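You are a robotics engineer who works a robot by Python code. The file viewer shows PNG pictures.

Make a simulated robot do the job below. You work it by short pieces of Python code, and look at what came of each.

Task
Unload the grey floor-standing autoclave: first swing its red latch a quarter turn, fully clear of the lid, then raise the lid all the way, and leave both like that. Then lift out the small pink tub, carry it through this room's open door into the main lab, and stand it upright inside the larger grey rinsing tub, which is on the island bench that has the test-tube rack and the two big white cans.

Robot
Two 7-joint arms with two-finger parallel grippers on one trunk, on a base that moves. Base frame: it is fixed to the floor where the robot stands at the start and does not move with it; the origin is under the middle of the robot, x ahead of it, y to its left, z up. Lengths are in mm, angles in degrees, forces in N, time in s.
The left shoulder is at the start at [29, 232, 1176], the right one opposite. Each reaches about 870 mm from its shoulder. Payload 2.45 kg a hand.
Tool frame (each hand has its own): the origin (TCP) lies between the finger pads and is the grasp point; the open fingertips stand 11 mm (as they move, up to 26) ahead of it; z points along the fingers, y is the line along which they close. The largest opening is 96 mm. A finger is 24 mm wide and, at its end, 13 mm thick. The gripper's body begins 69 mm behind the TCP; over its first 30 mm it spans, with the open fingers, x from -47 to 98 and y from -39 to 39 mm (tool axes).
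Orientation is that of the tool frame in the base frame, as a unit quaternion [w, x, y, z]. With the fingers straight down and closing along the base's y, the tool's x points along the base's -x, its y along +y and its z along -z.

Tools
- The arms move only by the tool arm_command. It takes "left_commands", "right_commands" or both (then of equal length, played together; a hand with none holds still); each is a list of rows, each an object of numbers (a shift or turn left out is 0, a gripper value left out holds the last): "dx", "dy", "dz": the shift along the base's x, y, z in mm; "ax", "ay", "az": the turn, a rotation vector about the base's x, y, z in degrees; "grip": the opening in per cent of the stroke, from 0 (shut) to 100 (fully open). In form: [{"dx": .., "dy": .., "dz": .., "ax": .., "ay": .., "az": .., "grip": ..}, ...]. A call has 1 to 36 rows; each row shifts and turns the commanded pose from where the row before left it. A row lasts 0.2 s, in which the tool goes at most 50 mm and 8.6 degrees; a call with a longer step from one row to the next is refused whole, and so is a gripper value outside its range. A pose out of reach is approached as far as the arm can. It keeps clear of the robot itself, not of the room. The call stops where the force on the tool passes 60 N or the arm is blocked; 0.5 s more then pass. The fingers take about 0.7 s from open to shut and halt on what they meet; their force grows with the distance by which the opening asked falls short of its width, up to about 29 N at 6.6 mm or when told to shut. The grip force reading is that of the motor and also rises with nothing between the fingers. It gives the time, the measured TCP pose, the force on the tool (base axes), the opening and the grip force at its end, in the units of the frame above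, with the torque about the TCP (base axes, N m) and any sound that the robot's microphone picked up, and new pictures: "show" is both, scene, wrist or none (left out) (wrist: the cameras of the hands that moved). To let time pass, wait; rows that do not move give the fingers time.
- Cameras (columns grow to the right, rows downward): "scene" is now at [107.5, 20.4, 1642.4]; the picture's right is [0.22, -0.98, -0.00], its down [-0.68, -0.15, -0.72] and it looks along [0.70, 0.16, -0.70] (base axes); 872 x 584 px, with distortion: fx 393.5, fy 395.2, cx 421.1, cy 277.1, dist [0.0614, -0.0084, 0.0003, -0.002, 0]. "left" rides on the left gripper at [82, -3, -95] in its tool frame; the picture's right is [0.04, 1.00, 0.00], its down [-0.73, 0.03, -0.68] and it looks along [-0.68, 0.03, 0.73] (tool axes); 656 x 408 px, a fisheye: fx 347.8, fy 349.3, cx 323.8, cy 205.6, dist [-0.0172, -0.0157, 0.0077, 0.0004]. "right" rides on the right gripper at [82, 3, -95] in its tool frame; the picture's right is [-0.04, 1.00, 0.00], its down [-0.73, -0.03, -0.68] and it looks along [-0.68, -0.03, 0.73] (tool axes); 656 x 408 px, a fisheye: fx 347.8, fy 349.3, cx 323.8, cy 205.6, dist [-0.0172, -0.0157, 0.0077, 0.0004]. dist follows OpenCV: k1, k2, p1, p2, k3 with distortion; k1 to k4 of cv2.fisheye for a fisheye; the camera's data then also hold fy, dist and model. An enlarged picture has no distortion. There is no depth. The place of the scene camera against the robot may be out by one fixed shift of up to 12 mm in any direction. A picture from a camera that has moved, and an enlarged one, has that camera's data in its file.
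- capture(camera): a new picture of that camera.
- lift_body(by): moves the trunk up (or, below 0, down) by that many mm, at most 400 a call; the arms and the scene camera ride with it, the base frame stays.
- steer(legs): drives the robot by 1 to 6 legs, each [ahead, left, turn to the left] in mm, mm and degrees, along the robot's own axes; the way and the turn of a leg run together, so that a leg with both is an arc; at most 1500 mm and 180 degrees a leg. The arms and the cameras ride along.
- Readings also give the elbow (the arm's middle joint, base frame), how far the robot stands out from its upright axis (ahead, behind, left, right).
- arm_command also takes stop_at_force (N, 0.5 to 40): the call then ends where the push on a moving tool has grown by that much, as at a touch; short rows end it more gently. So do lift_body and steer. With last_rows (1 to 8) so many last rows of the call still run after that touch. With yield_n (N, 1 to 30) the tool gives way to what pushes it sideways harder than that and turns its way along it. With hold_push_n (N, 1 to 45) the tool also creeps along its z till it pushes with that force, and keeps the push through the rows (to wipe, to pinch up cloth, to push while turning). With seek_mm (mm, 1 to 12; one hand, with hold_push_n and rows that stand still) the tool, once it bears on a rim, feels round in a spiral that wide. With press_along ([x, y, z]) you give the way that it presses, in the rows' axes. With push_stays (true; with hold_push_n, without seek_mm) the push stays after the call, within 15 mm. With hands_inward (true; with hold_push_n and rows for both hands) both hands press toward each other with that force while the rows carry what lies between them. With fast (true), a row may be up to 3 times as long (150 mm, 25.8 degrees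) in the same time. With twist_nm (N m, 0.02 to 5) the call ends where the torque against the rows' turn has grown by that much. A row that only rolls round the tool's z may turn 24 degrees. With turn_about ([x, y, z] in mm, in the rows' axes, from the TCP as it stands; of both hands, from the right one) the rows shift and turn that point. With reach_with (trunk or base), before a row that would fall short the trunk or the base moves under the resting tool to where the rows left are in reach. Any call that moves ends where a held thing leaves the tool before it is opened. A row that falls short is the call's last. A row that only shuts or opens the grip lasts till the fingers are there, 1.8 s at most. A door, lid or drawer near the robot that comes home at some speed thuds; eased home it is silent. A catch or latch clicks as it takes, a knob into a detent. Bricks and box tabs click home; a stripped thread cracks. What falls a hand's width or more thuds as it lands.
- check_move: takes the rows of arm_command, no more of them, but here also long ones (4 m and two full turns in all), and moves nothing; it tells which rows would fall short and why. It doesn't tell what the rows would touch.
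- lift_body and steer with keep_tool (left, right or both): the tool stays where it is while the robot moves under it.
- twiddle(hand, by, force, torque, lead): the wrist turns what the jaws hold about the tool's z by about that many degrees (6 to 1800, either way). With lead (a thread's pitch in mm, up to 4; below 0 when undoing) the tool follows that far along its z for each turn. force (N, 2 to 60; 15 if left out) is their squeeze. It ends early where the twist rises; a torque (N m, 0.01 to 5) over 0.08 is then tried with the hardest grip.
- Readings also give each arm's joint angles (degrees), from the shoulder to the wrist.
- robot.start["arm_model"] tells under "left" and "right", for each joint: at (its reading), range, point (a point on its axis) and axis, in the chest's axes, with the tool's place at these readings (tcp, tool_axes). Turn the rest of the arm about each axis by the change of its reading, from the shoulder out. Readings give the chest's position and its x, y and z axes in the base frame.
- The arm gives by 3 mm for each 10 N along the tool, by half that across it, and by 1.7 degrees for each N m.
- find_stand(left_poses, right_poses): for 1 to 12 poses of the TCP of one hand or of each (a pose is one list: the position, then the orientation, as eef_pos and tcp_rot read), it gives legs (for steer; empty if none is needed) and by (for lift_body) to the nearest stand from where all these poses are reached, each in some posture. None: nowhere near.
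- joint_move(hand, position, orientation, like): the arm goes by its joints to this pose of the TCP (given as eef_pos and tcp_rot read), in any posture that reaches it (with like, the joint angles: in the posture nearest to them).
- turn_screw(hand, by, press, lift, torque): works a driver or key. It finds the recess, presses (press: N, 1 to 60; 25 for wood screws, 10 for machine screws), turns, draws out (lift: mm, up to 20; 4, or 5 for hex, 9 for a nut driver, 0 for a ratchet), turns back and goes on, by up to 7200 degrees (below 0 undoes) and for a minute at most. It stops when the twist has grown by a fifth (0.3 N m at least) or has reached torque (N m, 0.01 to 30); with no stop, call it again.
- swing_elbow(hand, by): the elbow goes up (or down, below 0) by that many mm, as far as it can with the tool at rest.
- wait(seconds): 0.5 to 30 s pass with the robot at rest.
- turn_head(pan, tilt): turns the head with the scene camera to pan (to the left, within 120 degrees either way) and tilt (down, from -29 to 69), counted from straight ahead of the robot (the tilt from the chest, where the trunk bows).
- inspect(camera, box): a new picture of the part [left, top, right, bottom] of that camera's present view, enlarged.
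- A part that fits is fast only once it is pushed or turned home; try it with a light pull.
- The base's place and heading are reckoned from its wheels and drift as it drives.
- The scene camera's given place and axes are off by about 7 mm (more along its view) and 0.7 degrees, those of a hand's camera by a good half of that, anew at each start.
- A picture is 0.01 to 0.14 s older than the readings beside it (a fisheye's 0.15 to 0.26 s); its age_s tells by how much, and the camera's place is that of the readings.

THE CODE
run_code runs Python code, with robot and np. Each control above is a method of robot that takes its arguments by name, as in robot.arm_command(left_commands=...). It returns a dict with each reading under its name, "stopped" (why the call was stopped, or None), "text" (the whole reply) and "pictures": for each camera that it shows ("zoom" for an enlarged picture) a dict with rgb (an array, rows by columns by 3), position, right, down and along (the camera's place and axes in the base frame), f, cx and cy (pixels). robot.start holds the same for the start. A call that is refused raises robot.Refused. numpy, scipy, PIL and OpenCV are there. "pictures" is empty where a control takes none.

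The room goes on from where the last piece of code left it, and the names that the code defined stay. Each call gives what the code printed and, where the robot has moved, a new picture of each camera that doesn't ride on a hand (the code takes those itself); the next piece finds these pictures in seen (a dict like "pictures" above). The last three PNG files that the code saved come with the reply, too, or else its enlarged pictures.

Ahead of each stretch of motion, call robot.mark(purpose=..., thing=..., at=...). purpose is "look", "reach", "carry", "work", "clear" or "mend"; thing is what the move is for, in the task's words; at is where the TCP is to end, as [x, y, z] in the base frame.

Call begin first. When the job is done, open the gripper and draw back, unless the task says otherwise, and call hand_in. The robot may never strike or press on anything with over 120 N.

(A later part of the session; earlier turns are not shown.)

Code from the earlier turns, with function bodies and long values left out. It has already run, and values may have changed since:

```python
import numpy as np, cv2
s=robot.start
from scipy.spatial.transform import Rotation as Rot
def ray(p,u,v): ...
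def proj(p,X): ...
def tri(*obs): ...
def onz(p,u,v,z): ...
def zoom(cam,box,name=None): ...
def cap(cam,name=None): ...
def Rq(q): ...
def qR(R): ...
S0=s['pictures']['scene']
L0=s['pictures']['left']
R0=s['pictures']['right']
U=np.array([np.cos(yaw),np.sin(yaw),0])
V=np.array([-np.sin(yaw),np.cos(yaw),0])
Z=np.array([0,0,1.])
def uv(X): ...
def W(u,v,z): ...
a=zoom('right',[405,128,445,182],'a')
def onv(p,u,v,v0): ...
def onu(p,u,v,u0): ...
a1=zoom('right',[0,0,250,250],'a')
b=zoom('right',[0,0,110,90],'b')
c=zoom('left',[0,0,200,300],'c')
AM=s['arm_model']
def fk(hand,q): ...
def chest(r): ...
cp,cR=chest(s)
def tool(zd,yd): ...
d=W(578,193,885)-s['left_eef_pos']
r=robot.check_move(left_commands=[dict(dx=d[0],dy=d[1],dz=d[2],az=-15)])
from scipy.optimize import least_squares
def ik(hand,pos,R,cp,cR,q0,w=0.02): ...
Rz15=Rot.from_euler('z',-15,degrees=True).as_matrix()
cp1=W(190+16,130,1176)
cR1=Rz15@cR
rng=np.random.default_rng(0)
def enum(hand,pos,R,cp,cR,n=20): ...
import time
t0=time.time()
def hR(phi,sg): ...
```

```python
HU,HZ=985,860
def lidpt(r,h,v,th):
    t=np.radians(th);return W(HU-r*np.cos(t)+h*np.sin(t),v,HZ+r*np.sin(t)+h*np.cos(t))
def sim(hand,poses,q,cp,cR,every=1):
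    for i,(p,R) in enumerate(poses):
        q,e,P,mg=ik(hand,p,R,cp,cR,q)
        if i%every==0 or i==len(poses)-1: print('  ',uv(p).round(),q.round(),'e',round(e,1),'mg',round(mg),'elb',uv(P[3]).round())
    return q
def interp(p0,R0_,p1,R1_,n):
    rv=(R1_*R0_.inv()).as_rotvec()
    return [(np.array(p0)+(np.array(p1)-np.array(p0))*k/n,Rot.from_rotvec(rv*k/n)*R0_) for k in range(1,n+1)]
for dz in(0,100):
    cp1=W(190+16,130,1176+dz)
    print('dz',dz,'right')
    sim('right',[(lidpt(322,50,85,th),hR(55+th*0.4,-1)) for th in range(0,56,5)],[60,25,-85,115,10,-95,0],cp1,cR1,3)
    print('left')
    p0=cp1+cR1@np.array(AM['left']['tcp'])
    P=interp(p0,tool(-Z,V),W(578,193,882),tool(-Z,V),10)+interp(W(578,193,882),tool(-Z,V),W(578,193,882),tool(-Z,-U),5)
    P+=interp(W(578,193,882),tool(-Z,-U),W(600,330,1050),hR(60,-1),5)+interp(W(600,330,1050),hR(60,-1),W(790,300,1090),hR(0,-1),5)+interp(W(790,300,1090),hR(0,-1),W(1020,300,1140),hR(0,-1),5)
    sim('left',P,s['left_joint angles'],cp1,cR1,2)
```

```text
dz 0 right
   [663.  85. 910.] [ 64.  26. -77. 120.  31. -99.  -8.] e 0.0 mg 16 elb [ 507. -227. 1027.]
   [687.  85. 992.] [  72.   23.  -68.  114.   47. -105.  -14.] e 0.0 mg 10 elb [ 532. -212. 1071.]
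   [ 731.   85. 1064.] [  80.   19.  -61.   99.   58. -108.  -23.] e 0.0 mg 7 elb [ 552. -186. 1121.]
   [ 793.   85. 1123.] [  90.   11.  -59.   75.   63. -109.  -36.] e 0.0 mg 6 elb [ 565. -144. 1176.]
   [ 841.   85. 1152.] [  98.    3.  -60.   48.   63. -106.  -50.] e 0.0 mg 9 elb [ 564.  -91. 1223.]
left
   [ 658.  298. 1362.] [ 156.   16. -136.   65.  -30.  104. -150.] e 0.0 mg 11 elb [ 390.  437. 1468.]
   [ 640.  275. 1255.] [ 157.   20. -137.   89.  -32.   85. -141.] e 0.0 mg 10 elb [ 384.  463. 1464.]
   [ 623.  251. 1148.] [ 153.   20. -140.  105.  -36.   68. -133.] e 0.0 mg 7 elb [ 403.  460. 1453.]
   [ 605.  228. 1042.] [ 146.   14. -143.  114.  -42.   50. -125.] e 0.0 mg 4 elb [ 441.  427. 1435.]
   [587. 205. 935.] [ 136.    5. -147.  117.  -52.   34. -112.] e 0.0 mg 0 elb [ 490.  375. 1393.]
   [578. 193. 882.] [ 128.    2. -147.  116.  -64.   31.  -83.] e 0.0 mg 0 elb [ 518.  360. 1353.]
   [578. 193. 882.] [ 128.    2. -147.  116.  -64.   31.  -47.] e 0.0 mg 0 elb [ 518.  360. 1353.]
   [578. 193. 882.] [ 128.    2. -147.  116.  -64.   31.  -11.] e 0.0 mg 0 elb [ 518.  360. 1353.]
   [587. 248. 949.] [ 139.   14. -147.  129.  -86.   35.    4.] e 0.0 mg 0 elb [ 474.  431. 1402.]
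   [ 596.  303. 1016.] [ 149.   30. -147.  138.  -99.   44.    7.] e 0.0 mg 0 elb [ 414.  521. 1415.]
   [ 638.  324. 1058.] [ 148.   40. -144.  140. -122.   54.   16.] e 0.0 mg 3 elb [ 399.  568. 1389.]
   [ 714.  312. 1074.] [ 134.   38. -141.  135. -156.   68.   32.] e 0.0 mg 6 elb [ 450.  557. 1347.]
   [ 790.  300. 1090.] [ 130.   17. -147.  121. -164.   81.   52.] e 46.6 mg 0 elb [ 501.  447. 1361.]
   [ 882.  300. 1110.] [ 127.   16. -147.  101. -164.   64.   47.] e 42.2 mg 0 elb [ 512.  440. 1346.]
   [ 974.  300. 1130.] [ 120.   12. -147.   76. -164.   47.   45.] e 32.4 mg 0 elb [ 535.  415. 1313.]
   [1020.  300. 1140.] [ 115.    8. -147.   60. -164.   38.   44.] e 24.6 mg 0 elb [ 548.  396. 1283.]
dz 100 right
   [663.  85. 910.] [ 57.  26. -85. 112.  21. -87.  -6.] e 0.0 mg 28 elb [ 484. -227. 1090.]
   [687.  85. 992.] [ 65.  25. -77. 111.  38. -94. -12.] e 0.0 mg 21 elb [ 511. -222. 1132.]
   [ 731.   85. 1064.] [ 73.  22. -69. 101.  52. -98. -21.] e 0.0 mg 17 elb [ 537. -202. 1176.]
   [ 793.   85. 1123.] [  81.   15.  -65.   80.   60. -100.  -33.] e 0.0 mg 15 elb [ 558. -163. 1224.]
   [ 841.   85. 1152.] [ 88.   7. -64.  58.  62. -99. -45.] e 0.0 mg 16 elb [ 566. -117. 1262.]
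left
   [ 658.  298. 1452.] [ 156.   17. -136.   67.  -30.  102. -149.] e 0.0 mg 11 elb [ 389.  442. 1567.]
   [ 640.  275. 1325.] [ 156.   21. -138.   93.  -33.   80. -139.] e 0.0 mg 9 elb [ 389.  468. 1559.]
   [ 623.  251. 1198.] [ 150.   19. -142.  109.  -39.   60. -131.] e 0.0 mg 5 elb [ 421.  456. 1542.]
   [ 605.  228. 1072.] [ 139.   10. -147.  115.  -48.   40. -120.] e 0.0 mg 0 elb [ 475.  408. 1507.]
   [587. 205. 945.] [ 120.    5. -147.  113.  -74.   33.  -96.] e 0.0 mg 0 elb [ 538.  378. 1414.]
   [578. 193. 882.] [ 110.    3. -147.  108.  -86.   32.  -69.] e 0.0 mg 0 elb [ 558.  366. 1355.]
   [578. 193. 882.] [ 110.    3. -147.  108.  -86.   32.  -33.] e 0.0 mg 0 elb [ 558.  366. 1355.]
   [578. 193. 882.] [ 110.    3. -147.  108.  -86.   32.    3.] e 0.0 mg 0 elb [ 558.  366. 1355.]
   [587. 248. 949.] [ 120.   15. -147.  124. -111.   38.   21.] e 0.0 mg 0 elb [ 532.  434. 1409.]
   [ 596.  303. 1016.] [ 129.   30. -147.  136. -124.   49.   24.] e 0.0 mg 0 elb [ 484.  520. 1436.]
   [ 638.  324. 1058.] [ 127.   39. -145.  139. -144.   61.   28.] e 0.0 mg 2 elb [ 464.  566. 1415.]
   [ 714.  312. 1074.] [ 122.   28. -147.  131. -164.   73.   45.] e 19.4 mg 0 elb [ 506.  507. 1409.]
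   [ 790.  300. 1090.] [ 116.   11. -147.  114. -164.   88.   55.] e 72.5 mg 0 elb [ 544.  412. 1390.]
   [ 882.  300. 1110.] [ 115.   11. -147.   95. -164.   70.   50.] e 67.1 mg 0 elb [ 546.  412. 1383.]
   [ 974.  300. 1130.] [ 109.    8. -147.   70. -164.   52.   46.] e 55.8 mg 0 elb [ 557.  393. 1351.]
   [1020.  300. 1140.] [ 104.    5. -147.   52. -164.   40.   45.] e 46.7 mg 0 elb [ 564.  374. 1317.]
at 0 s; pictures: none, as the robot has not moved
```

```python
cpA=W(20+16,110,1176);cpB=W(190+16,110,1176)
pr=W(20+480,110-240,1010);Rr=tool(U,V)
print(Rr.as_matrix().round(2))
qr,e,P,mg=ik('right',pr,Rr,cpA,cR1,[-10,8,0,135,0,-35,0],0.2);print(qr,e,uv(P[3]),mg)
q0=np.array(s['right_joint angles'])
for k in np.linspace(0,1,9):
    t,R,P=fk('right',q0+(qr-q0)*k);print(uv(cpA+cR1@t).round(),uv(cpA+cR1@P[5]).round(),uv(cpA+cR1@P[3]).round())
print('left')
p0=cpB+cR1@np.array(AM['left']['tcp'])
P=interp(p0,tool(-Z,V),W(578,193,890),tool(-Z,V),10)+interp(W(578,193,890),tool(-Z,V),W(578,193,890),tool(-Z,-U),4)
P+=interp(W(578,193,890),tool(-Z,-U),W(663,85,910),hR(65,-1),4)+[(lidpt(322,50,85,th),hR(65+th*0.35,-1)) for th in range(0,56,5)]
sim('left',P,s['left_joint angles'],cpB,cR1,2)
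print('right')
Rp=Rot.from_euler('z',15,degrees=True)*Rr
P=interp(pr+170*U,Rr,W(760,70,1085),Rp,3)+[(lidpt(295,-5,75,th)-26*U,Rp) for th in range(50,111,10)]
sim('right',P,qr,cpB,cR1,1)
```

```text
[[ 0.   0.3  1. ]
 [ 0.   1.  -0.3]
 [-1.   0.   0. ]]
[ -6.4   2.9   0.4 138.3  -0.2 -39.3   3. ] 0.1225458259077288 [  29.  -139.6  833. ] 5.723675602934435
[ 289.  -50. 1390.] [ 288.  -50. 1597.] [ 119. -288. 1471.]
[ 332.  -87. 1372.] [ 320. -187. 1553.] [ 110. -374. 1404.]
[ 374. -126. 1357.] [ 339. -297. 1467.] [  97. -435. 1313.]
[ 416. -172. 1335.] [ 346. -365. 1355.] [  82. -464. 1208.]
[ 453. -220. 1294.] [ 344. -385. 1235.] [  66. -457. 1098.]
[ 483. -255. 1227.] [ 335. -358. 1127.] [  51. -416.  997.]
[ 503. -257. 1143.] [ 323. -295. 1048.] [  39. -344.  913.]
[ 509. -215. 1061.] [ 309. -213. 1008.] [  32. -248.  856.]
[ 500. -130. 1010.] [ 293. -130. 1010.] [  29. -140.  833.]
left
   [ 658.  280. 1362.] [ 156.   16. -136.   65.  -30.  104. -150.] e 0.0 mg 11 elb [ 390.  418. 1468.]
   [ 640.  261. 1257.] [ 157.   21. -137.   89.  -32.   86. -141.] e 0.0 mg 10 elb [ 383.  447. 1463.]
   [ 623.  241. 1152.] [ 154.   21. -140.  105.  -36.   68. -134.] e 0.0 mg 7 elb [ 399.  448. 1453.]
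   [ 605.  222. 1047.] [ 147.   16. -144.  115.  -42.   51. -126.] e 0.0 mg 3 elb [ 436.  421. 1436.]
   [587. 203. 942.] [ 136.    9. -147.  118.  -55.   36. -112.] e 0.0 mg 0 elb [ 487.  380. 1394.]
   [578. 193. 890.] [ 128.    7. -147.  118.  -67.   33.  -79.] e 0.0 mg 0 elb [ 515.  366. 1356.]
   [578. 193. 890.] [ 128.    7. -147.  118.  -67.   33.  -34.] e 0.0 mg 0 elb [ 515.  366. 1356.]
   [599. 166. 895.] [ 130.    1. -147.  116.  -72.   30.   -3.] e 0.0 mg 0 elb [ 510.  330. 1365.]
   [642. 112. 905.] [ 132.  -11. -147.  110.  -84.   27.   16.] e 0.0 mg 0 elb [ 496.  261. 1370.]
   [663.  85. 910.] [ 133.  -16. -147.  106.  -90.   28.   25.] e 0.0 mg 0 elb [ 488.  232. 1366.]
   [677.  85. 965.] [ 133.   -6. -139.  103.  -75.   37.    3.] e 0.0 mg 8 elb [ 494.  285. 1381.]
   [ 700.   85. 1017.] [ 133.   -0. -133.   96.  -65.   48.  -12.] e 0.0 mg 14 elb [ 499.  318. 1381.]
   [ 731.   85. 1064.] [ 130.    2. -128.   84.  -58.   59.  -25.] e 0.0 mg 19 elb [ 505.  328. 1373.]
   [ 770.   85. 1105.] [ 127.   -0. -125.   67.  -53.   71.  -37.] e 0.0 mg 22 elb [ 516.  315. 1354.]
   [ 816.   85. 1139.] [ 120.   -9. -123.   37.  -50.   86.  -51.] e 0.0 mg 14 elb [ 529.  265. 1314.]
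   [ 841.   85. 1152.] [ 113.  -18. -123.   11.  -51.   96.  -63.] e 11.1 mg 5 elb [ 527.  212. 1269.]
right
   [ 700.  -63. 1035.] [  2.  -2.  -8. 135.  -4. -45.   1.] e 0.0 mg 9 elb [ 250. -107.  833.]
   [ 730.    3. 1060.] [ 10.  -7. -14. 129.  -6. -48.  -1.] e 0.0 mg 15 elb [297. -74. 843.]
   [ 760.   70. 1085.] [ 18. -12. -18. 121.  -8. -50.  -1.] e 0.0 mg 11 elb [340. -41. 863.]
   [ 766.   75. 1083.] [ 19. -13. -18. 120.  -8. -49.  -1.] e 0.0 mg 10 elb [342. -38. 864.]
   [ 807.   75. 1113.] [ 28. -13. -16. 113.  -6. -50.  -1.] e 0.0 mg 10 elb [390. -36. 888.]
   [ 853.   75. 1135.] [ 36. -13. -13. 104.  -4. -49.  -1.] e 0.0 mg 10 elb [431. -38. 916.]
   [ 903.   75. 1150.] [ 44. -13. -11.  92.  -2. -45.  -0.] e 0.0 mg 10 elb [466. -42. 947.]
   [ 954.   75. 1155.] [ 52. -12.  -9.  78.  -0. -39.  -0.] e 0.0 mg 11 elb [497. -47. 981.]
   [1005.   75. 1151.] [ 61. -11.  -9.  60.   2. -29.  -1.] e 0.0 mg 12 elb [ 523.  -52. 1024.]
   [1055.   75. 1139.] [ 73. -10. -10.  33.   8. -14.  -2.] e 0.0 mg 13 elb [ 550.  -55. 1093.]
at 0 s; pictures: none, as the robot has not moved
```

```python
print('hood corner',onv(a1,0,392,-395),onv(a1,420,357,-395),onv(a1,440,355,-395),onv(c,112,101,-395),onv(c,354,232,-395), uv(tri((a1,440,355),(c,112,101))[0]))
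print('sash handle',[onv(b,70,322,v0) for v0 in(-500,-600)])
def hoodd(X):
    u,v,z=uv(X);return np.hypot(max(290-u,0),max(v+390,0))
cpA=W(0+16,120,1176)
res=[]
for q1 in(-15,-5,5):
 for q2 in(0,10,20):
  for q3 in(-15,-30,-45):
   for q4 in (125,135):
    qe=np.array([q1,q2,q3,q4,0,-(q1+q4-92),0.]);mn=1e9;dev=0
    t0_=fk('right',q0)[0];t1_=fk('right',qe)[0];dd=(t1_-t0_)/np.linalg.norm(t1_-t0_)
    for k in np.linspace(0,1,21):
        t,R,P=fk('right',q0+(qe-q0)*k)
        dev=max(dev,np.linalg.norm(np.cross(t-t0_,dd)))
        for X,rad in((t,70),((t+P[5])/2,110),(P[5],65),((P[5]+P[3])/2,65),(P[3],90)):
            mn=min(mn,hoodd(cpA+cR1@X)-rad)
    res.append((mn,dev,qe,uv(cpA+cR1@t),uv(cpA+cR1@P[3])))
for r_ in sorted(res,key=lambda r:-r[0])[:30]: print(round(r_[0]),round(r_[1]),*[x.round() for x in r_[2:]])
```

```text
hood corner [ 306.9 -395.  1306.2] [ 307.3 -395.   859.9] [ 307.  -395.   780.4] [ 310.3 -395.   797.9] [ 343.  -395.   178.9] [ 307.3 -385.8  805.8]
sash handle [array([ 256.2, -500. , 1157.1]), array([ 264.7, -600. , 1075.2])]
-32 290 [-15.  20. -45. 135.   0. -28.   0.] [294. 175. 894.] [ -46. -209.  855.]
-32 292 [ -5.  20. -45. 135.   0. -38.   0.] [340. 168. 909.] [  11. -209.  846.]
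-32 293 [  5.  20. -45. 135.   0. -48.   0.] [384. 157. 932.] [  68. -209.  848.]
-32 238 [-15.  20. -30. 135.   0. -28.   0.] [376.  83. 904.] [ -41. -215.  856.]
-32 243 [ -5.  20. -30. 135.   0. -38.   0.] [420.  75. 932.] [  16. -215.  848.]
-32 249 [  5.  20. -30. 135.   0. -48.   0.] [459.  63. 970.] [  73. -215.  850.]
-35 191 [-15.  20. -15. 135.   0. -28.   0.] [433. -24. 926.] [ -38. -222.  857.]
-35 210 [  5.  20. -15. 135.   0. -48.   0.] [ 506.  -46. 1011.] [  76. -222.  853.]
-35 200 [ -5.  20. -15. 135.   0. -38.   0.] [473. -34. 965.] [  19. -222.  850.]
-38 309 [ -5.  10. -45. 135.   0. -38.   0.] [347. 203. 960.] [   9. -150.  835.]
-38 305 [-15.  10. -45. 135.   0. -28.   0.] [310. 204. 945.] [ -50. -150.  844.]
-38 312 [  5.  10. -45. 135.   0. -48.   0.] [382. 198. 983.] [  69. -150.  836.]
-41 251 [-15.  10. -30. 135.   0. -28.   0.] [387. 107. 938.] [ -45. -157.  844.]
-41 259 [ -5.  10. -30. 135.   0. -38.   0.] [425. 105. 967.] [  14. -157.  835.]
-41 267 [  5.  10. -30. 135.   0. -48.   0.] [ 458.   99. 1003.] [  73. -157.  837.]
-44 203 [-15.  10. -15. 135.   0. -28.   0.] [438.  -5. 943.] [ -42. -164.  844.]
-44 215 [ -5.  10. -15. 135.   0. -38.   0.] [475.  -9. 981.] [  17. -164.  836.]
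-44 227 [  5.  10. -15. 135.   0. -48.   0.] [ 505.  -15. 1026.] [  76. -164.  839.]
-46 326 [ -5.   0. -45. 135.   0. -38.   0.] [ 355.  228. 1017.] [  9. -90. 833.]
-46 331 [  5.   0. -45. 135.   0. -48.   0.] [ 380.  229. 1040.] [ 69. -90. 834.]
-46 319 [-15.   0. -45. 135.   0. -28.   0.] [328. 223. 999.] [-50. -90. 843.]
-48 263 [-15.   0. -30. 135.   0. -28.   0.] [399. 125. 976.] [-46. -97. 841.]
-48 286 [  5.   0. -30. 135.   0. -48.   0.] [ 456.  129. 1043.] [ 74. -97. 835.]
-48 275 [ -5.   0. -30. 135.   0. -38.   0.] [ 430.  129. 1007.] [ 14. -97. 833.]
-54 229 [ -5.   0. -15. 135.   0. -38.   0.] [ 478.   13. 1001.] [  17. -104.  832.]
-54 245 [  5.   0. -15. 135.   0. -48.   0.] [ 504.   13. 1045.] [  77. -104.  835.]
-54 214 [-15.   0. -15. 135.   0. -28.   0.] [444.  11. 962.] [ -43. -104.  840.]
-56 315 [ -5.  20. -45. 125.   0. -28.   0.] [356. 173. 856.] [  11. -209.  846.]
-56 316 [  5.  20. -45. 125.   0. -38.   0.] [409. 162. 883.] [  68. -209.  848.]
-56 314 [-15.  20. -45. 125.   0. -18.   0.] [300. 181. 839.] [ -46. -209.  855.]
at 0 s; pictures: none, as the robot has not moved
```

```python
robot.mark(purpose='look',thing='open door and the room round the robot',at=list(s['left_eef_pos']))
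r=robot.turn_head(pan=-120,tilt=25);print(r['text'])
S1=r['pictures']['scene']
```

```text
clock: 2.5
left_eef_pos: [477.3, 178.5, 1411.1]
left_tcp_rot: [-0.001, 0.001, 1.0, 0.0]
left_force: [-0.7, -0.2, 0.0]
left_moment: [-0.01, 0.0, 0.01]
left_width: 96.1
left_grip_force: 0.0
left_joint angles: [153.2, 11.0, -135.2, 46.2, -30.8, 115.1, -156.1]
left_elbow: [215.7, 278.5, 1463.1]
right_eef_pos: [271.2, -160.2, 1386.8]
right_tcp_rot: [0.001, 0.001, 1.0, 0.002]
right_force: [0.0, 0.6, 0.5]
right_moment: [-0.03, 0.04, 0.01]
right_width: 96.1
right_grip_force: 0.0
right_joint angles: [-7.7, 146.6, 63.1, 96.0, -25.3, 108.1, -122.8]
right_elbow: [92.8, -395.4, 1470.9]
trunk travel left (down, up): [-344.0, 223.0]
robot x, y, heading: [-4.1, -1.4, -0.1]
stands out: [529.0, 312.0, 356.0, 478.0]
chest position: [12.2, -0.4, 1176.4]
chest axes: [[0.9989, 0.0, -0.0474], [0.0, 1.0, 0.0005], [0.0474, -0.0005, 0.9989]]
head pan, tilt: [-119.9, 25.1]
at 3 s; pictures: scene
```

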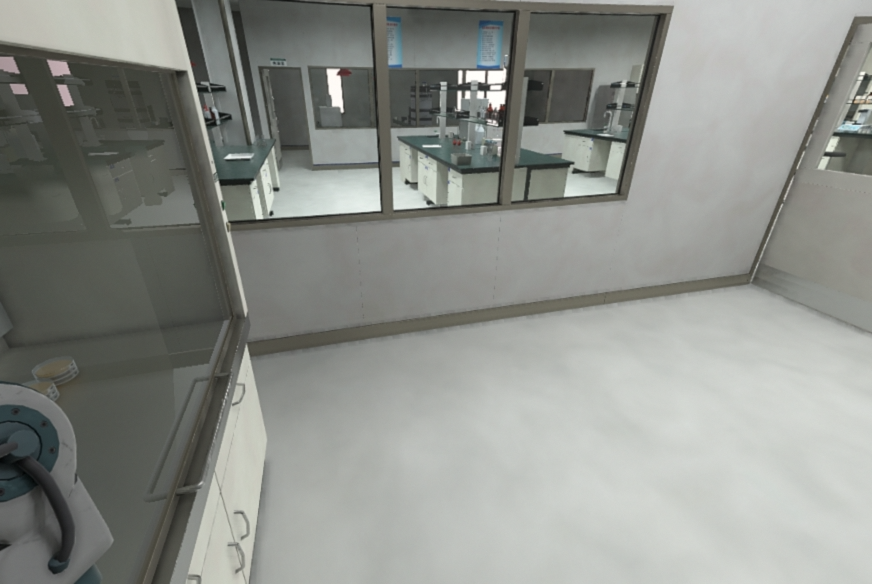

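```python
for px in[(252,356),(500,317),(750,283),(871,334),(268,452)]: print(px,uv(onz(S1,*px,0)))
za=zoom('scene',[390,70,590,210],'a')
zb=zoom('scene',[430,105,540,180],'b')
zc=zoom('scene',[740,0,872,340],'c')
for px in[(398,137),(461,170),(573,162)]: print(px,uv(onz(S1,*px,850)))
print(uv(S1['position']))
```

```text
(252, 356) [  528.2 -2618.9     0. ]
(500, 317) [-1376.5 -2657.5     0. ]
(750, 283) [-3941.4 -2658.4     0. ]
(871, 334) [-3927.5 -1772.5     0. ]
(268, 452) [  352.6 -1737.8     0. ]
(398, 137) [-1722.  -8281.8   850. ]
(461, 170) [-1687.8 -4551.7   850. ]
(573, 162) [-3266.8 -4691.8   850. ]
[ -15.5 -104.1 1677.1]
at 3 s; pictures: a.png, b.png, c.png
```

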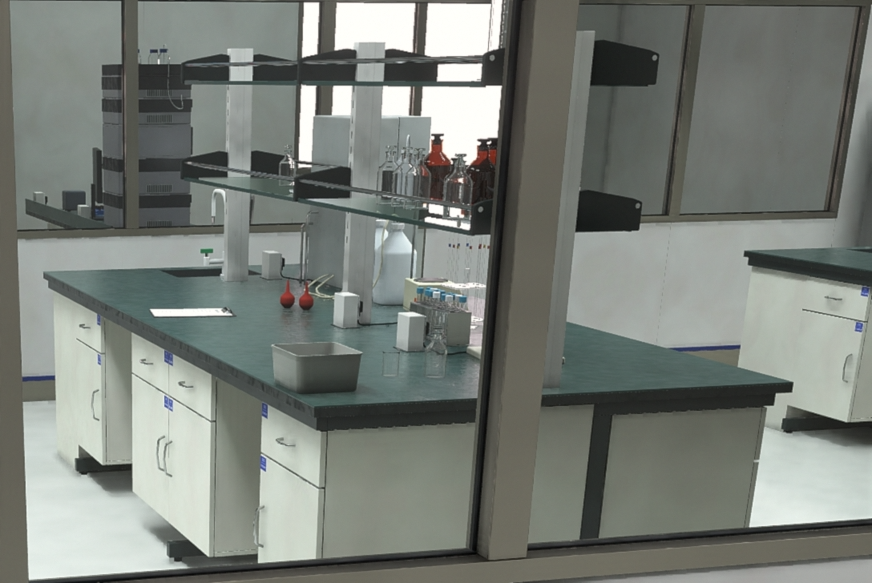

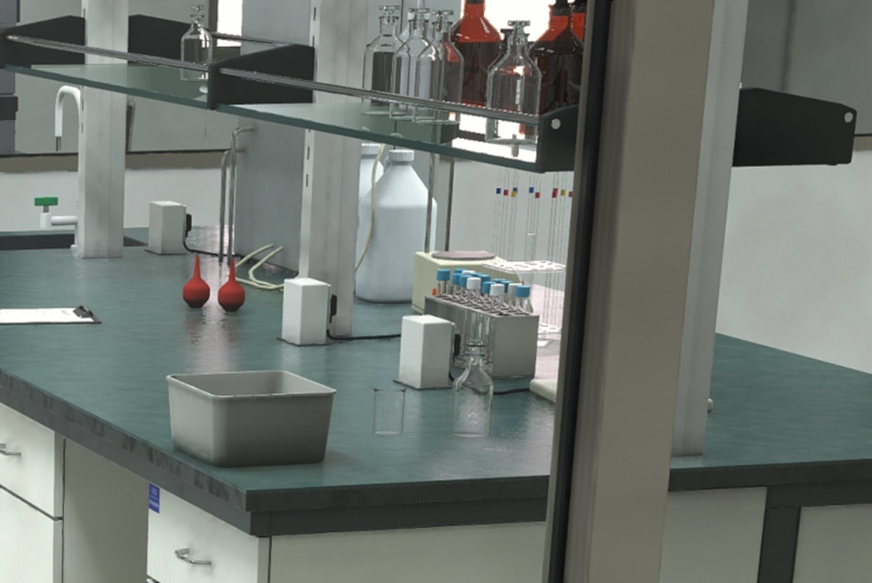

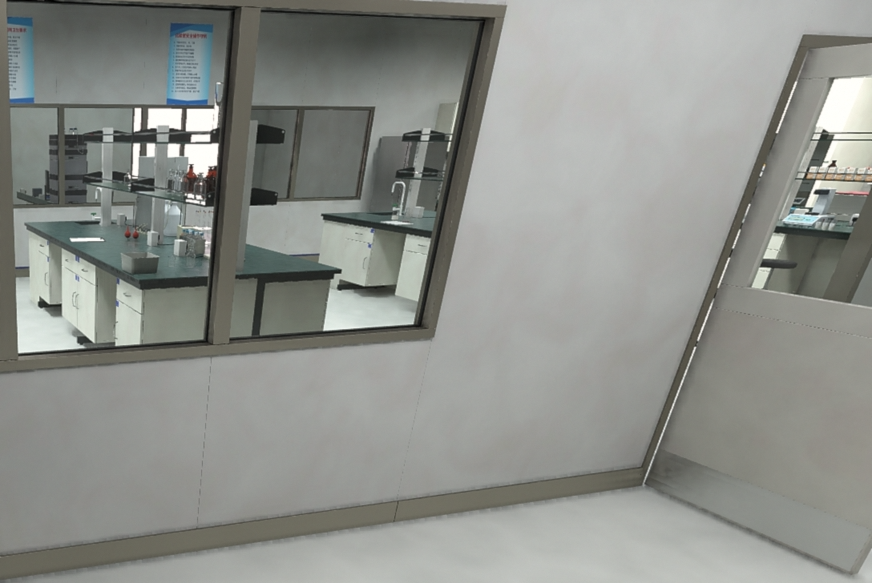

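```python
last=r
def keep(r,show=True):
    global last
    last=r
    if show:
        print('stopped:',r['stopped'],'| t',r['clock'],'| base',r['robot x, y, heading'],'uv',uv(np.array(r['robot x, y, heading']))[:2],'out',r['stands out'],'chest z',r['chest position'][2])
        for h in('left','right'):
            print(' ',h,'uvz',uv(np.array(r[h+'_eef_pos'])),'F',uv(np.array(r[h+'_force'])),'M',r[h+'_moment'],'w',r[h+'_width'],r[h+'_grip_force'],'q',np.round(r[h+'_joint angles']),'elb',uv(np.array(r[h+'_elbow'])).round())
        ex={k:v for k,v in r.items() if k not in s}
        if ex: print(' extra',ex)
    return r
def leg(p0,p1):
    d=np.array(p1[:2])-np.array(p0[:2]);t=(p1[2]-p0[2]+180)%360-180
    a=np.radians(p0[2]+t/2);k=1 if abs(t)<1e-3 else np.radians(t/2)/np.sin(np.radians(t/2))
    return [float(k*(d[0]*np.cos(a)+d[1]*np.sin(a))),float(k*(-d[0]*np.sin(a)+d[1]*np.cos(a))),float(t)]
def B(u,v,h): return list(W(u,v,0)[:2])+[h-15]
robot.mark(purpose='reach',thing='red latch of the autoclave',at=[float(x) for x in W(578,193,890)])
robot.turn_head(pan=5,tilt=52)
r=keep(robot.steer(legs=[leg(last['robot x, y, heading'],B(-90,150,0))]))
```

```text
stopped: None | t 7.1 | base [-42.8, 173.7, -15.1] uv [-86.3 156.7] out [530.0, 305.0, 358.0, 476.0] chest z 1176.5
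  left uvz [ 393.1  335.9 1410.9] F [ 0.8  0.7 -0.8] M [-0.07, 0.01, -0.01] w 96.1 0.1 q [ 153.   11. -135.   46.  -31.  115. -156.] elb [ 129.  434. 1463.]
  right uvz [ 185.5   -3.6 1387.9] F [-0.3 -0.6  0. ] M [-0.03, 0.02, 0.03] w 96.1 0.0 q [  -8.  147.   63.   96.  -25.  108. -123.] elb [  12. -245. 1472.]
at 7 s; pictures: scene
```

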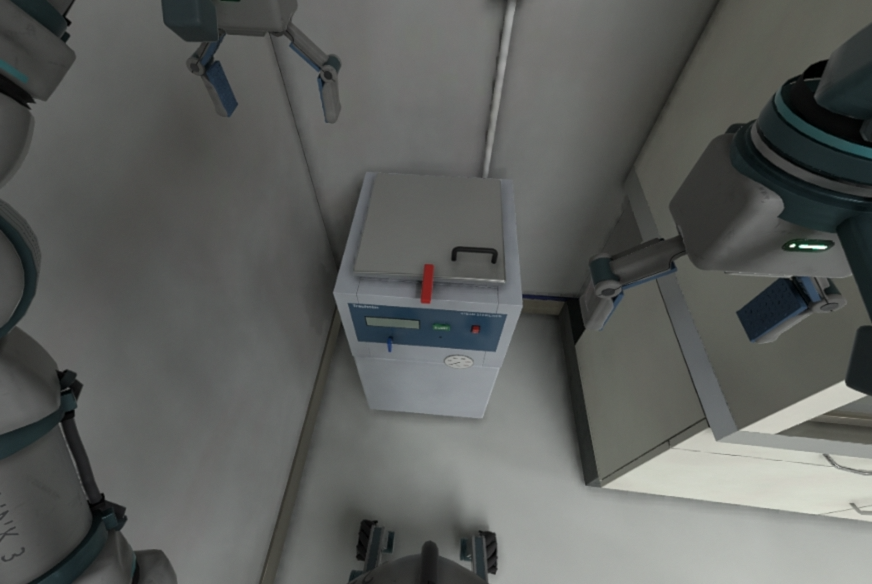

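```python
S2=seen['scene']
cp,cR=chest(last)
q0=np.array(last['right_joint angles']);qe=np.array([-10,8,-8,135,0,-33,0.]);mn=1e9
for k in np.linspace(0,1,21):
    t,R,P=fk('right',q0+(qe-q0)*k)
    for X,rad in((t,70),((t+P[5])/2,110),(P[5],65),((P[5]+P[3])/2,65),(P[3],90)): mn=min(mn,hoodd(cp+cR@X)-rad)
pr=cp+cR@t;Rr=Rot.from_matrix(cR@R);print(mn,uv(pr),Rr.as_matrix().round(2))
zA=zoom('scene',[400,235,520,315]);
if mn>15:
    robot.mark(purpose='reach',thing='lid of the autoclave',at=[float(x) for x in pr])
    r=keep(robot.joint_move(hand='right',position=[float(x) for x in pr],orientation=qR(Rr),like=[float(x) for x in qe]))
```

```text
-0.4333577169897893 [384.9 -22.7 970.6] [[-0.   0.1  1. ]
 [-0.1  1.  -0.1]
 [-1.  -0.1 -0. ]]
at 7 s; pictures: 026_zoom.png
```

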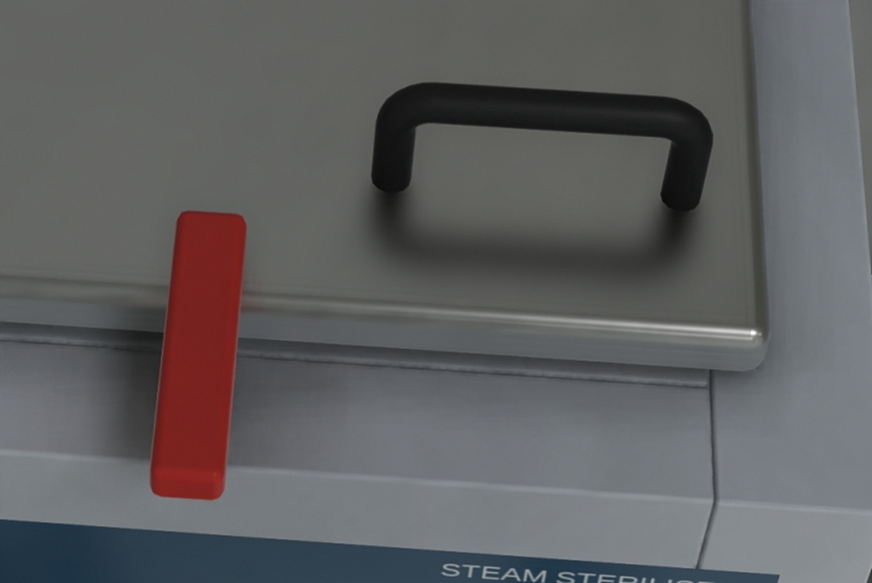

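```python
HP=np.array([[x,y,z] for x in(-50,100) for y in(-45,45) for z in(-69,-150)]+[[x,y,z] for x in(-15,15) for y in(-78,78) for z in(-40,15)]+[[115,0,-120]])
def hoodd(X):
    u,v,z=uv(X);return min(np.hypot(max(305-u,0),max(v+388,0)),np.hypot(max(250-u,0),max(v+600,0)))
def clr(qe):
    mn=(1e9,)
    for k in np.linspace(0,1,31):
        t,R,P=fk('right',q0+(qe-q0)*k)
        for X,rad in [(t+R@h,0) for h in HP]+[(P[5],65),((P[5]+P[3])/2,65),(P[3],90)]:
            mn=min(mn,(hoodd(cp+cR@X)-rad,k,rad))
    return mn
for qq in([-10,8,-8,135,0,-33,0.],[-15,12,-10,136,0,-29,0.],[-20,12,-10,137,0,-25,0.]): print(qq,clr(np.array(qq)))
qe=np.array([-15,12,-10,136,0,-29,0.]);t,R,P=fk('right',qe)
pr=cp+cR@t;Rr=Rot.from_matrix(cR@R);print(uv(pr),uv(cp+cR@P[3]))
if clr(qe)[0]>35:
    robot.mark(purpose='reach',thing='lid of the autoclave',at=[float(x) for x in pr])
    r=keep(robot.joint_move(hand='right',position=[float(x) for x in pr],orientation=qR(Rr),like=[float(x) for x in qe]))
```

```text
[-10, 8, -8, 135, 0, -33, 0.0] (np.float64(6.785134479752841), np.float64(0.4666666666666667), 65)
[-15, 12, -10, 136, 0, -29, 0.0] (np.float64(8.792851821233171), np.float64(0.4666666666666667), 65)
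[-20, 12, -10, 137, 0, -25, 0.0] (np.float64(9.87970959386702), np.float64(0.4666666666666667), 65)
[359.5 -11.1 950.3] [-126.8 -143.1  847. ]
at 7 s; pictures: none, as the robot has not moved
```

```python
def pose(h,r=None):
    r=r or last
    return np.array(r[h+'_eef_pos'],float),Rq(r[h+'_tcp_rot'])
def torows(p0,R0_,poses,grips=None):
    rows=[]
    for i,(p,R) in enumerate(poses):
        d=p-p0;a=(R*R0_.inv()).as_rotvec(degrees=True)
        row=dict(dx=float(d[0]),dy=float(d[1]),dz=float(d[2]),ax=float(a[0]),ay=float(a[1]),az=float(a[2]))
        if grips is not None and grips[i] is not None: row['grip']=float(grips[i])
        rows.append(row);p0,R0_=p,R
    return rows
p0,Rr0=pose('right')
P=interp(p0,Rr0,pr,Rr,14)
print(robot.check_move(right_commands=torows(p0,Rr0,P))['text'])
q=np.array(last['right_joint angles'])
for p,R in P:
    q,e,PP,mg=ik('right',p,R,cp,cR,q);q0=q
    print(uv(p).round(),q.round(),round(e,1),'elb',uv(PP[3]).round(),'wr',uv(PP[5]).round(),np.round(clr(qe),1))
```

```text
right hand would fall short: row 7, 8, 9, 10, 11, 12, 13, 14 (row 7: joint 4 at its end (1 is at the shoulder); short by 26.0 mm and 5.0 degrees; another posture of the arm reaches the last pose; with reach_with the robot looks for a place from which the rows are in reach)
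[ 198.   -4. 1357.] [  -8.  143.   63.  104.  -31.  100. -123.] 0.0 elb [  11. -259. 1462.] wr [ 175.   -5. 1562.] [30.   0.5 65. ]
[ 210.   -5. 1325.] [  -7.  140.   62.  112.  -37.   92. -121.] 0.0 elb [   9. -274. 1452.] wr [ 165.   -7. 1527.] [51.4  0.5 65. ]
[ 223.   -5. 1294.] [  -7.  138.   61.  120.  -44.   84. -119.] 0.0 elb [   7. -287. 1442.] wr [ 156.  -10. 1490.] [72.5  0.5 65. ]
[ 235.   -6. 1263.] [  -7.  135.   60.  128.  -53.   77. -115.] 0.0 elb [   8. -298. 1433.] wr [ 148.  -13. 1450.] [93.4  0.5 65. ]
[ 248.   -6. 1232.] [  -8.  134.   57.  135.  -63.   70. -110.] 0.0 elb [  10. -306. 1425.] wr [ 141.  -16. 1408.] [106.9   0.6   0. ]
[ 260.   -7. 1200.] [ -10.  133.   54.  142.  -76.   64. -102.] 0.0 elb [  18. -311. 1418.] wr [ 135.  -20. 1364.] [119.7   0.7   0. ]
[ 273.   -7. 1169.] [-34. 127.  73. 144. -92.  76. -97.] 20.9 elb [  91. -331. 1358.] wr [ 149.  -19. 1334.] [109.6   0.7   0. ]
[ 285.   -8. 1138.] [ -66.  127.   98.  144. -108.   90.  -99.] 44.8 elb [ 158. -333. 1265.] wr [ 171.  -17. 1300.] [66.7  0.  90. ]
[ 297.   -8. 1107.] [ -66.  126.   86.  144. -122.   82.  -97.] 63.1 elb [ 160. -334. 1259.] wr [ 190.  -17. 1254.] [64.9  0.  90. ]
[ 310.   -9. 1075.] [ -66.  127.   70.  144. -144.   75.  -90.] 72.1 elb [ 166. -331. 1252.] wr [ 203.  -21. 1189.] [60.5  0.  90. ]
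[ 322.  -10. 1044.] [ -66.  131.   56.  144. -164.   75.  -78.] 67.5 elb [ 181. -317. 1251.] wr [ 199.  -23. 1130.] [52.9  0.  90. ]
[ 335.  -10. 1013.] [ -58.  147.   43.  144. -164.   83.  -61.] 78.1 elb [ 217. -245. 1306.] wr [ 187.    6. 1112.] [64.4  0.1 90. ]
[347. -11. 982.] [ -61.  147.   45.  144. -164.   87.  -63.] 107.5 elb [ 224. -244. 1292.] wr [ 184.   12. 1106.] [59.9  0.1 90. ]
[360. -11. 950.] [ -63.  147.   46.  144. -164.   89.  -64.] 145.9 elb [ 228. -244. 1284.] wr [ 182.   14. 1102.] [57.8  0.1 90. ]
at 7 s; pictures: scene
```

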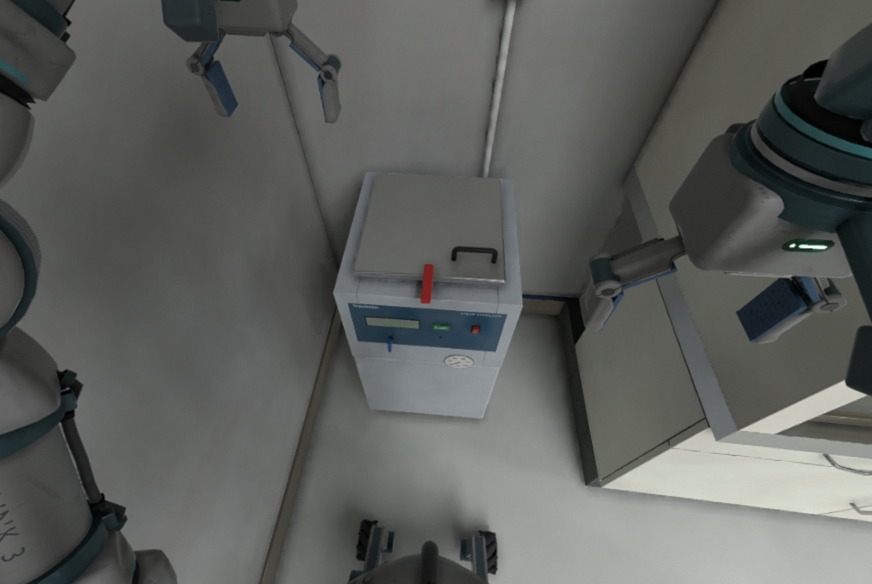

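```python
robot.mark(purpose='reach',thing='lid of the autoclave',at=[float(x) for x in pr])
r=keep(robot.arm_command(right_commands=torows(p0,Rr0,P[:5],[80,60,40,20,0])))
q0=np.array(last['right_joint angles']);cp,cR=chest(last);print(clr(qe))
if clr(qe)[0]>50:
    r=keep(robot.joint_move(hand='right',position=[float(x) for x in pr],orientation=qR(Rr),like=[float(x) for x in qe]))
```

```text
stopped: None | t 9.2 | base [-42.8, 173.8, -15.1] uv [-86.3 156.8] out [529.0, 305.0, 356.0, 537.0] chest z 1174.2
  left uvz [ 391.8  334.3 1412. ] F [-0.8 -0.5 -0.6] M [-0.01, -0.02, 0.01] w 96.1 0.0 q [ 153.   11. -135.   46.  -31.  115. -156.] elb [ 132.  433. 1462.]
  right uvz [ 244.1   -6.  1232.9] F [-0.5  0.9 -0.1] M [0.02, 0.02, 0.02] w 0.0 23.7 q [  -6.  134.   56.  135.  -61.   69. -111.] elb [   1. -306. 1427.]
 extra {"right joints allow a turn about the tool's z of": [290.0, -70.0]}
(np.float64(106.33284500912059), np.float64(0.6333333333333333), 0)
Traceback (most recent call last):
  File "code17", line 6, in <module>
    r=keep(robot.joint_move(hand='right',position=[float(x) for x in pr],orientation=qR(Rr),like=[float(x) for x in qe]))
           ~~~~~~~~~~~~~~~~^^^^^^^^^^^^^^^^^^^^^^^^^^^^^^^^^^^^^^^^^^^^^^^^^^^^^^^^^^^^^^^^^^^^^^^^^^^^^^^^^^^^^^^^^^^^^
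Refused: it found no way there; nothing moved
at 9 s; pictures: scene
```

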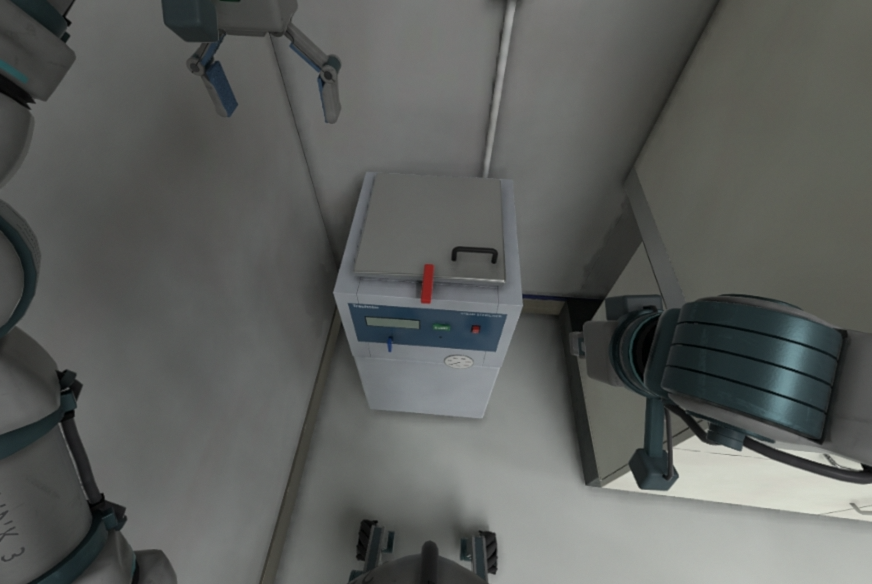

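```python
def dev(qe):
    t0_=fk('right',q0)[0];t1_=fk('right',qe)[0];dd=(t1_-t0_)/np.linalg.norm(t1_-t0_)
    return max(np.linalg.norm(np.cross(fk('right',q0+(qe-q0)*k)[0]-t0_,dd)) for k in np.linspace(0,1,21))
for qq in([-15,12,-10,136,0,-29,0.],[-10,12,0,135,0,-33,0.],[-10,15,0,135,0,-33,0.],[-10,15,5,135,0,-33,0.],[-10,20,-10,135,0,-33,0.],[-10,12,-10,135,-30,-33,30.],[-10,12,-10,135,30,-33,-30.],[-10,12,0,135,0,0,0.],[-10,12,0,135,-150,33,-150.]):
    qq=np.array(qq);t,R,P=fk('right',qq);print(qq,round(dev(qq)),np.round(clr(qq)),uv(cp+cR@t),uv(cp+cR@P[3]),uv(cR@R[:,2]).round(2))
```

```text
[-15.  12. -10. 136.   0. -29.   0.] 125 [106.   1.   0.] [358.2 -12.4 947.9] [-128.1 -144.2  844.3] [ 1.   0.2 -0. ]
[-10.  12.   0. 135.   0. -33.   0.] 144 [75.  1.  0.] [390.6 -96.6 977.3] [ -98.3 -149.2  840.1] [ 1.   0.1 -0. ]
[-10.  15.   0. 135.   0. -33.   0.] 141 [76.  1.  0.] [ 390.9 -101.6  978.5] [ -97.4 -166.7  844.2] [ 1.   0.1 -0. ]
[-10.  15.   5. 135.   0. -33.   0.] 146 [63.  1.  0.] [ 391.6 -141.9  989.4] [ -97.3 -169.3  844.9] [ 1. -0.  0.]
[-10.  20. -10. 135.   0. -33.   0.] 130 [100.   1.   0.] [378.  -31.8 954.9] [ -96.2 -190.3  851.4] [ 1.   0.2 -0.1]
[-10.  12. -10. 135. -30. -33.  30.] 113 [98.  1.  0.] [383.8 -69.2 984. ] [ -99.  -144.1  839.2] [ 1.  -0.1  0.1]
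[-10.  12. -10. 135.  30. -33. -30.] 160 [97.  1.  0.] [359.4  39.1 965.8] [ -99.  -144.1  839.2] [ 0.9  0.5 -0. ]
[-10.  12.   0. 135.   0.   0.   0.] 68 [107.   1.  65.] [ 357.8  -75.3 1087.9] [ -98.3 -149.2  840.1] [0.8 0.1 0.5]
[ -10.   12.    0.  135. -150.   33. -150.] 152 [105.   1.   0.] [379.8 -39.4 978.4] [ -98.3 -149.2  840.1] [ 0.9  0.3 -0. ]
at 9 s; pictures: none, as the robot has not moved
```

```python
for qq in([0,15,-6,125,0,-28,0.],[5,18,-10,120,0,-25,0.],[10,20,-12,112,0,-20,0.]):
    qe=np.array(qq);t,R,P=fk('right',qe);pr=cp+cR@t;Rr=Rot.from_matrix(cR@R)
    print(qe,round(dev(qe)),np.round(clr(qe)),uv(pr),uv(cp+cR@P[3]))
    if clr(qe)[0]<45: continue
    try:
        robot.mark(purpose='reach',thing='lid of the autoclave',at=[float(x) for x in pr])
        r=keep(robot.joint_move(hand='right',position=[float(x) for x in pr],orientation=qR(Rr),like=[float(x) for x in qe]));break
    except robot.Refused as e: print('refused',e)
```

```text
[  0.  15.  -6. 125.   0. -28.   0.] 167 [58.  1.  0.] [446.3 -66.1 982.4] [ -39.6 -163.5  841.1]
stopped: None | t 13.4 | base [-42.8, 173.7, -15.1] uv [-86.3 156.7] out [558.0, 305.0, 356.0, 588.0] chest z 1175.2
  left uvz [ 392.   333.8 1412.1] F [ 0.2 -0.4  0.7] M [0.01, 0.0, -0.02] w 96.1 0.0 q [ 153.   11. -135.   46.  -31.  115. -156.] elb [ 128.  430. 1462.]
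  right uvz [445.6 -66.6 982.3] F [ 0.3 -0.3 -0.7] M [-0.02, -0.01, 0.02] w 0.0 23.4 q [ 37.  59. -65. 126. -42. -54.  83.] elb [  71. -357. 1019.]
at 13 s; pictures: scene
```

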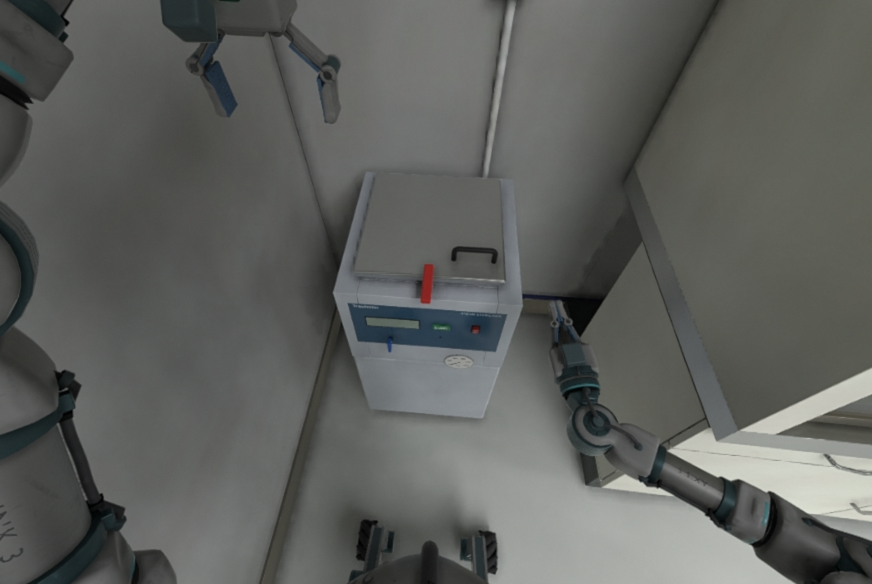

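```python
r=keep(robot.swing_elbow(hand='right',by=-178));print(r['text'][-400:])
```

```text
stopped: None | t 15.5 | base [-42.8, 173.7, -15.1] uv [-86.3 156.7] out [557.0, 305.0, 357.0, 383.0] chest z 1175.4
  left uvz [ 391.7  334.7 1411.9] F [-1.  -0.6  0.6] M [0.01, 0.01, -0.03] w 96.1 0.2 q [ 153.   11. -135.   46.  -31.  115. -156.] elb [ 131.  434. 1465.]
  right uvz [445.6 -65.7 981.7] F [-0.9 -0.5  0.7] M [0.0, -0.03, -0.01] w 0.0 23.4 q [ -0.  15.  -6. 126.  -0. -28.   1.] elb [ -42. -167.  842.]
rce: 23.4
right_joint angles: [-0.5, 15.4, -6.2, 125.7, -0.3, -28.1, 0.7]
right_elbow: [-84.0, -150.5, 841.7]
trunk travel left (down, up): [-344.0, 223.0]
robot x, y, heading: [-42.8, 173.7, -15.1]
stands out: [557.0, 305.0, 357.0, 383.0]
chest position: [-29.7, 166.8, 1175.4]
chest axes: [[0.9657, -0.2554, -0.0473], [0.2557, 0.9667, 0.0003], [0.0457, -0.0124, 0.9989]]
head pan, tilt: [4.9, 52.0]
at 15 s; pictures: scene
```

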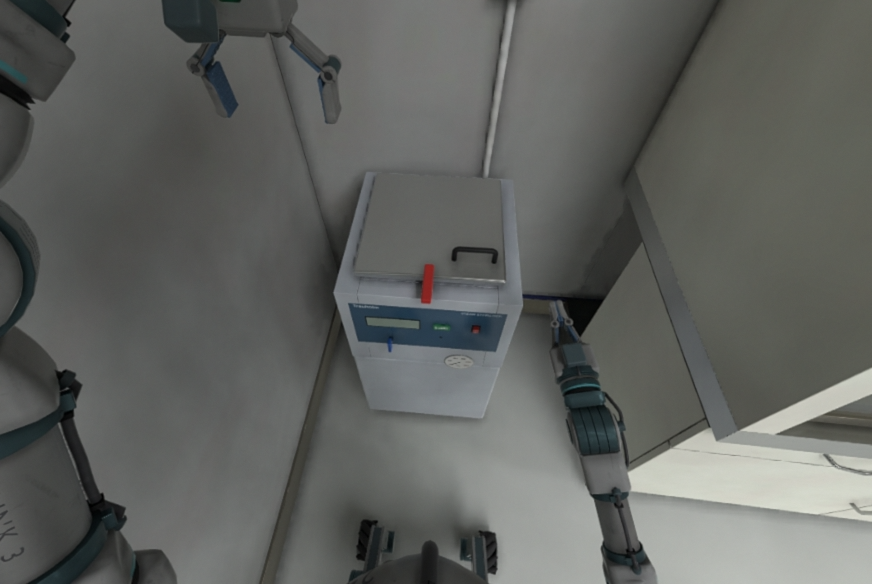

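```python
def L(x): return [float(v) for v in x]
robot.mark(purpose='reach',thing='red latch of the autoclave',at=L(W(578,193,890)))
r=keep(robot.steer(legs=[leg(last['robot x, y, heading'],B(190,85,0))]))
S3=r['pictures']['scene'];L3=cap('left','l')
def zoomat(cam,p,X,hw,hh=None,name=None):
    u,v=proj(p,X);hh=hh or hw
    return zoom(cam,[u-hw,v-hh,u+hw,v+hh],name)
zs3=zoomat('scene',S3,W(610,130,885),90,60,'a');zl3=zoomat('left',L3,W(610,130,885),60,60,'b')
```

```text
stopped: None | t 18.1 | base [202.7, 36.7, -14.3] uv [186.3  87.9] out [557.0, 314.0, 357.0, 384.0] chest z 1175.1
  left uvz [ 664.7  272.2 1411.8] F [-0.4 -0.2 -0.1] M [-0.01, 0.02, 0.0] w 96.1 0.1 q [ 153.   11. -135.   46.  -31.  115. -156.] elb [ 399.  366. 1463.]
  right uvz [ 720.8 -128.8  982.1] F [-0.2  0.4  1.5] M [-0.02, 0.0, -0.01] w 0.0 24.1 q [ -0.  15.  -6. 126.  -0. -28.   1.] elb [ 235. -236.  844.]
Traceback (most recent call last):
  File "code21", line 9, in <module>
    zs3=zoomat('scene',S3,W(610,130,885),90,60,'a');zl3=zoomat('left',L3,W(610,130,885),60,60,'b')
                                                        ~~~~~~^^^^^^^^^^^^^^^^^^^^^^^^^^^^^^^^^^^^
  File "code21", line 8, in zoomat
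    return zoom(cam,[u-hw,v-hh,u+hw,v+hh],name)
  File "code2", line 32, in zoom
    p=robot.inspect(camera=cam,box=[int(b) for b in box])['pictures']['zoom']
      ~~~~~~~~~~~~~^^^^^^^^^^^^^^^^^^^^^^^^^^^^^^^^^^^^^^
Refused: -95 is not a number from 0 to 408
at 18 s; pictures: scene, l.png, a.png
```

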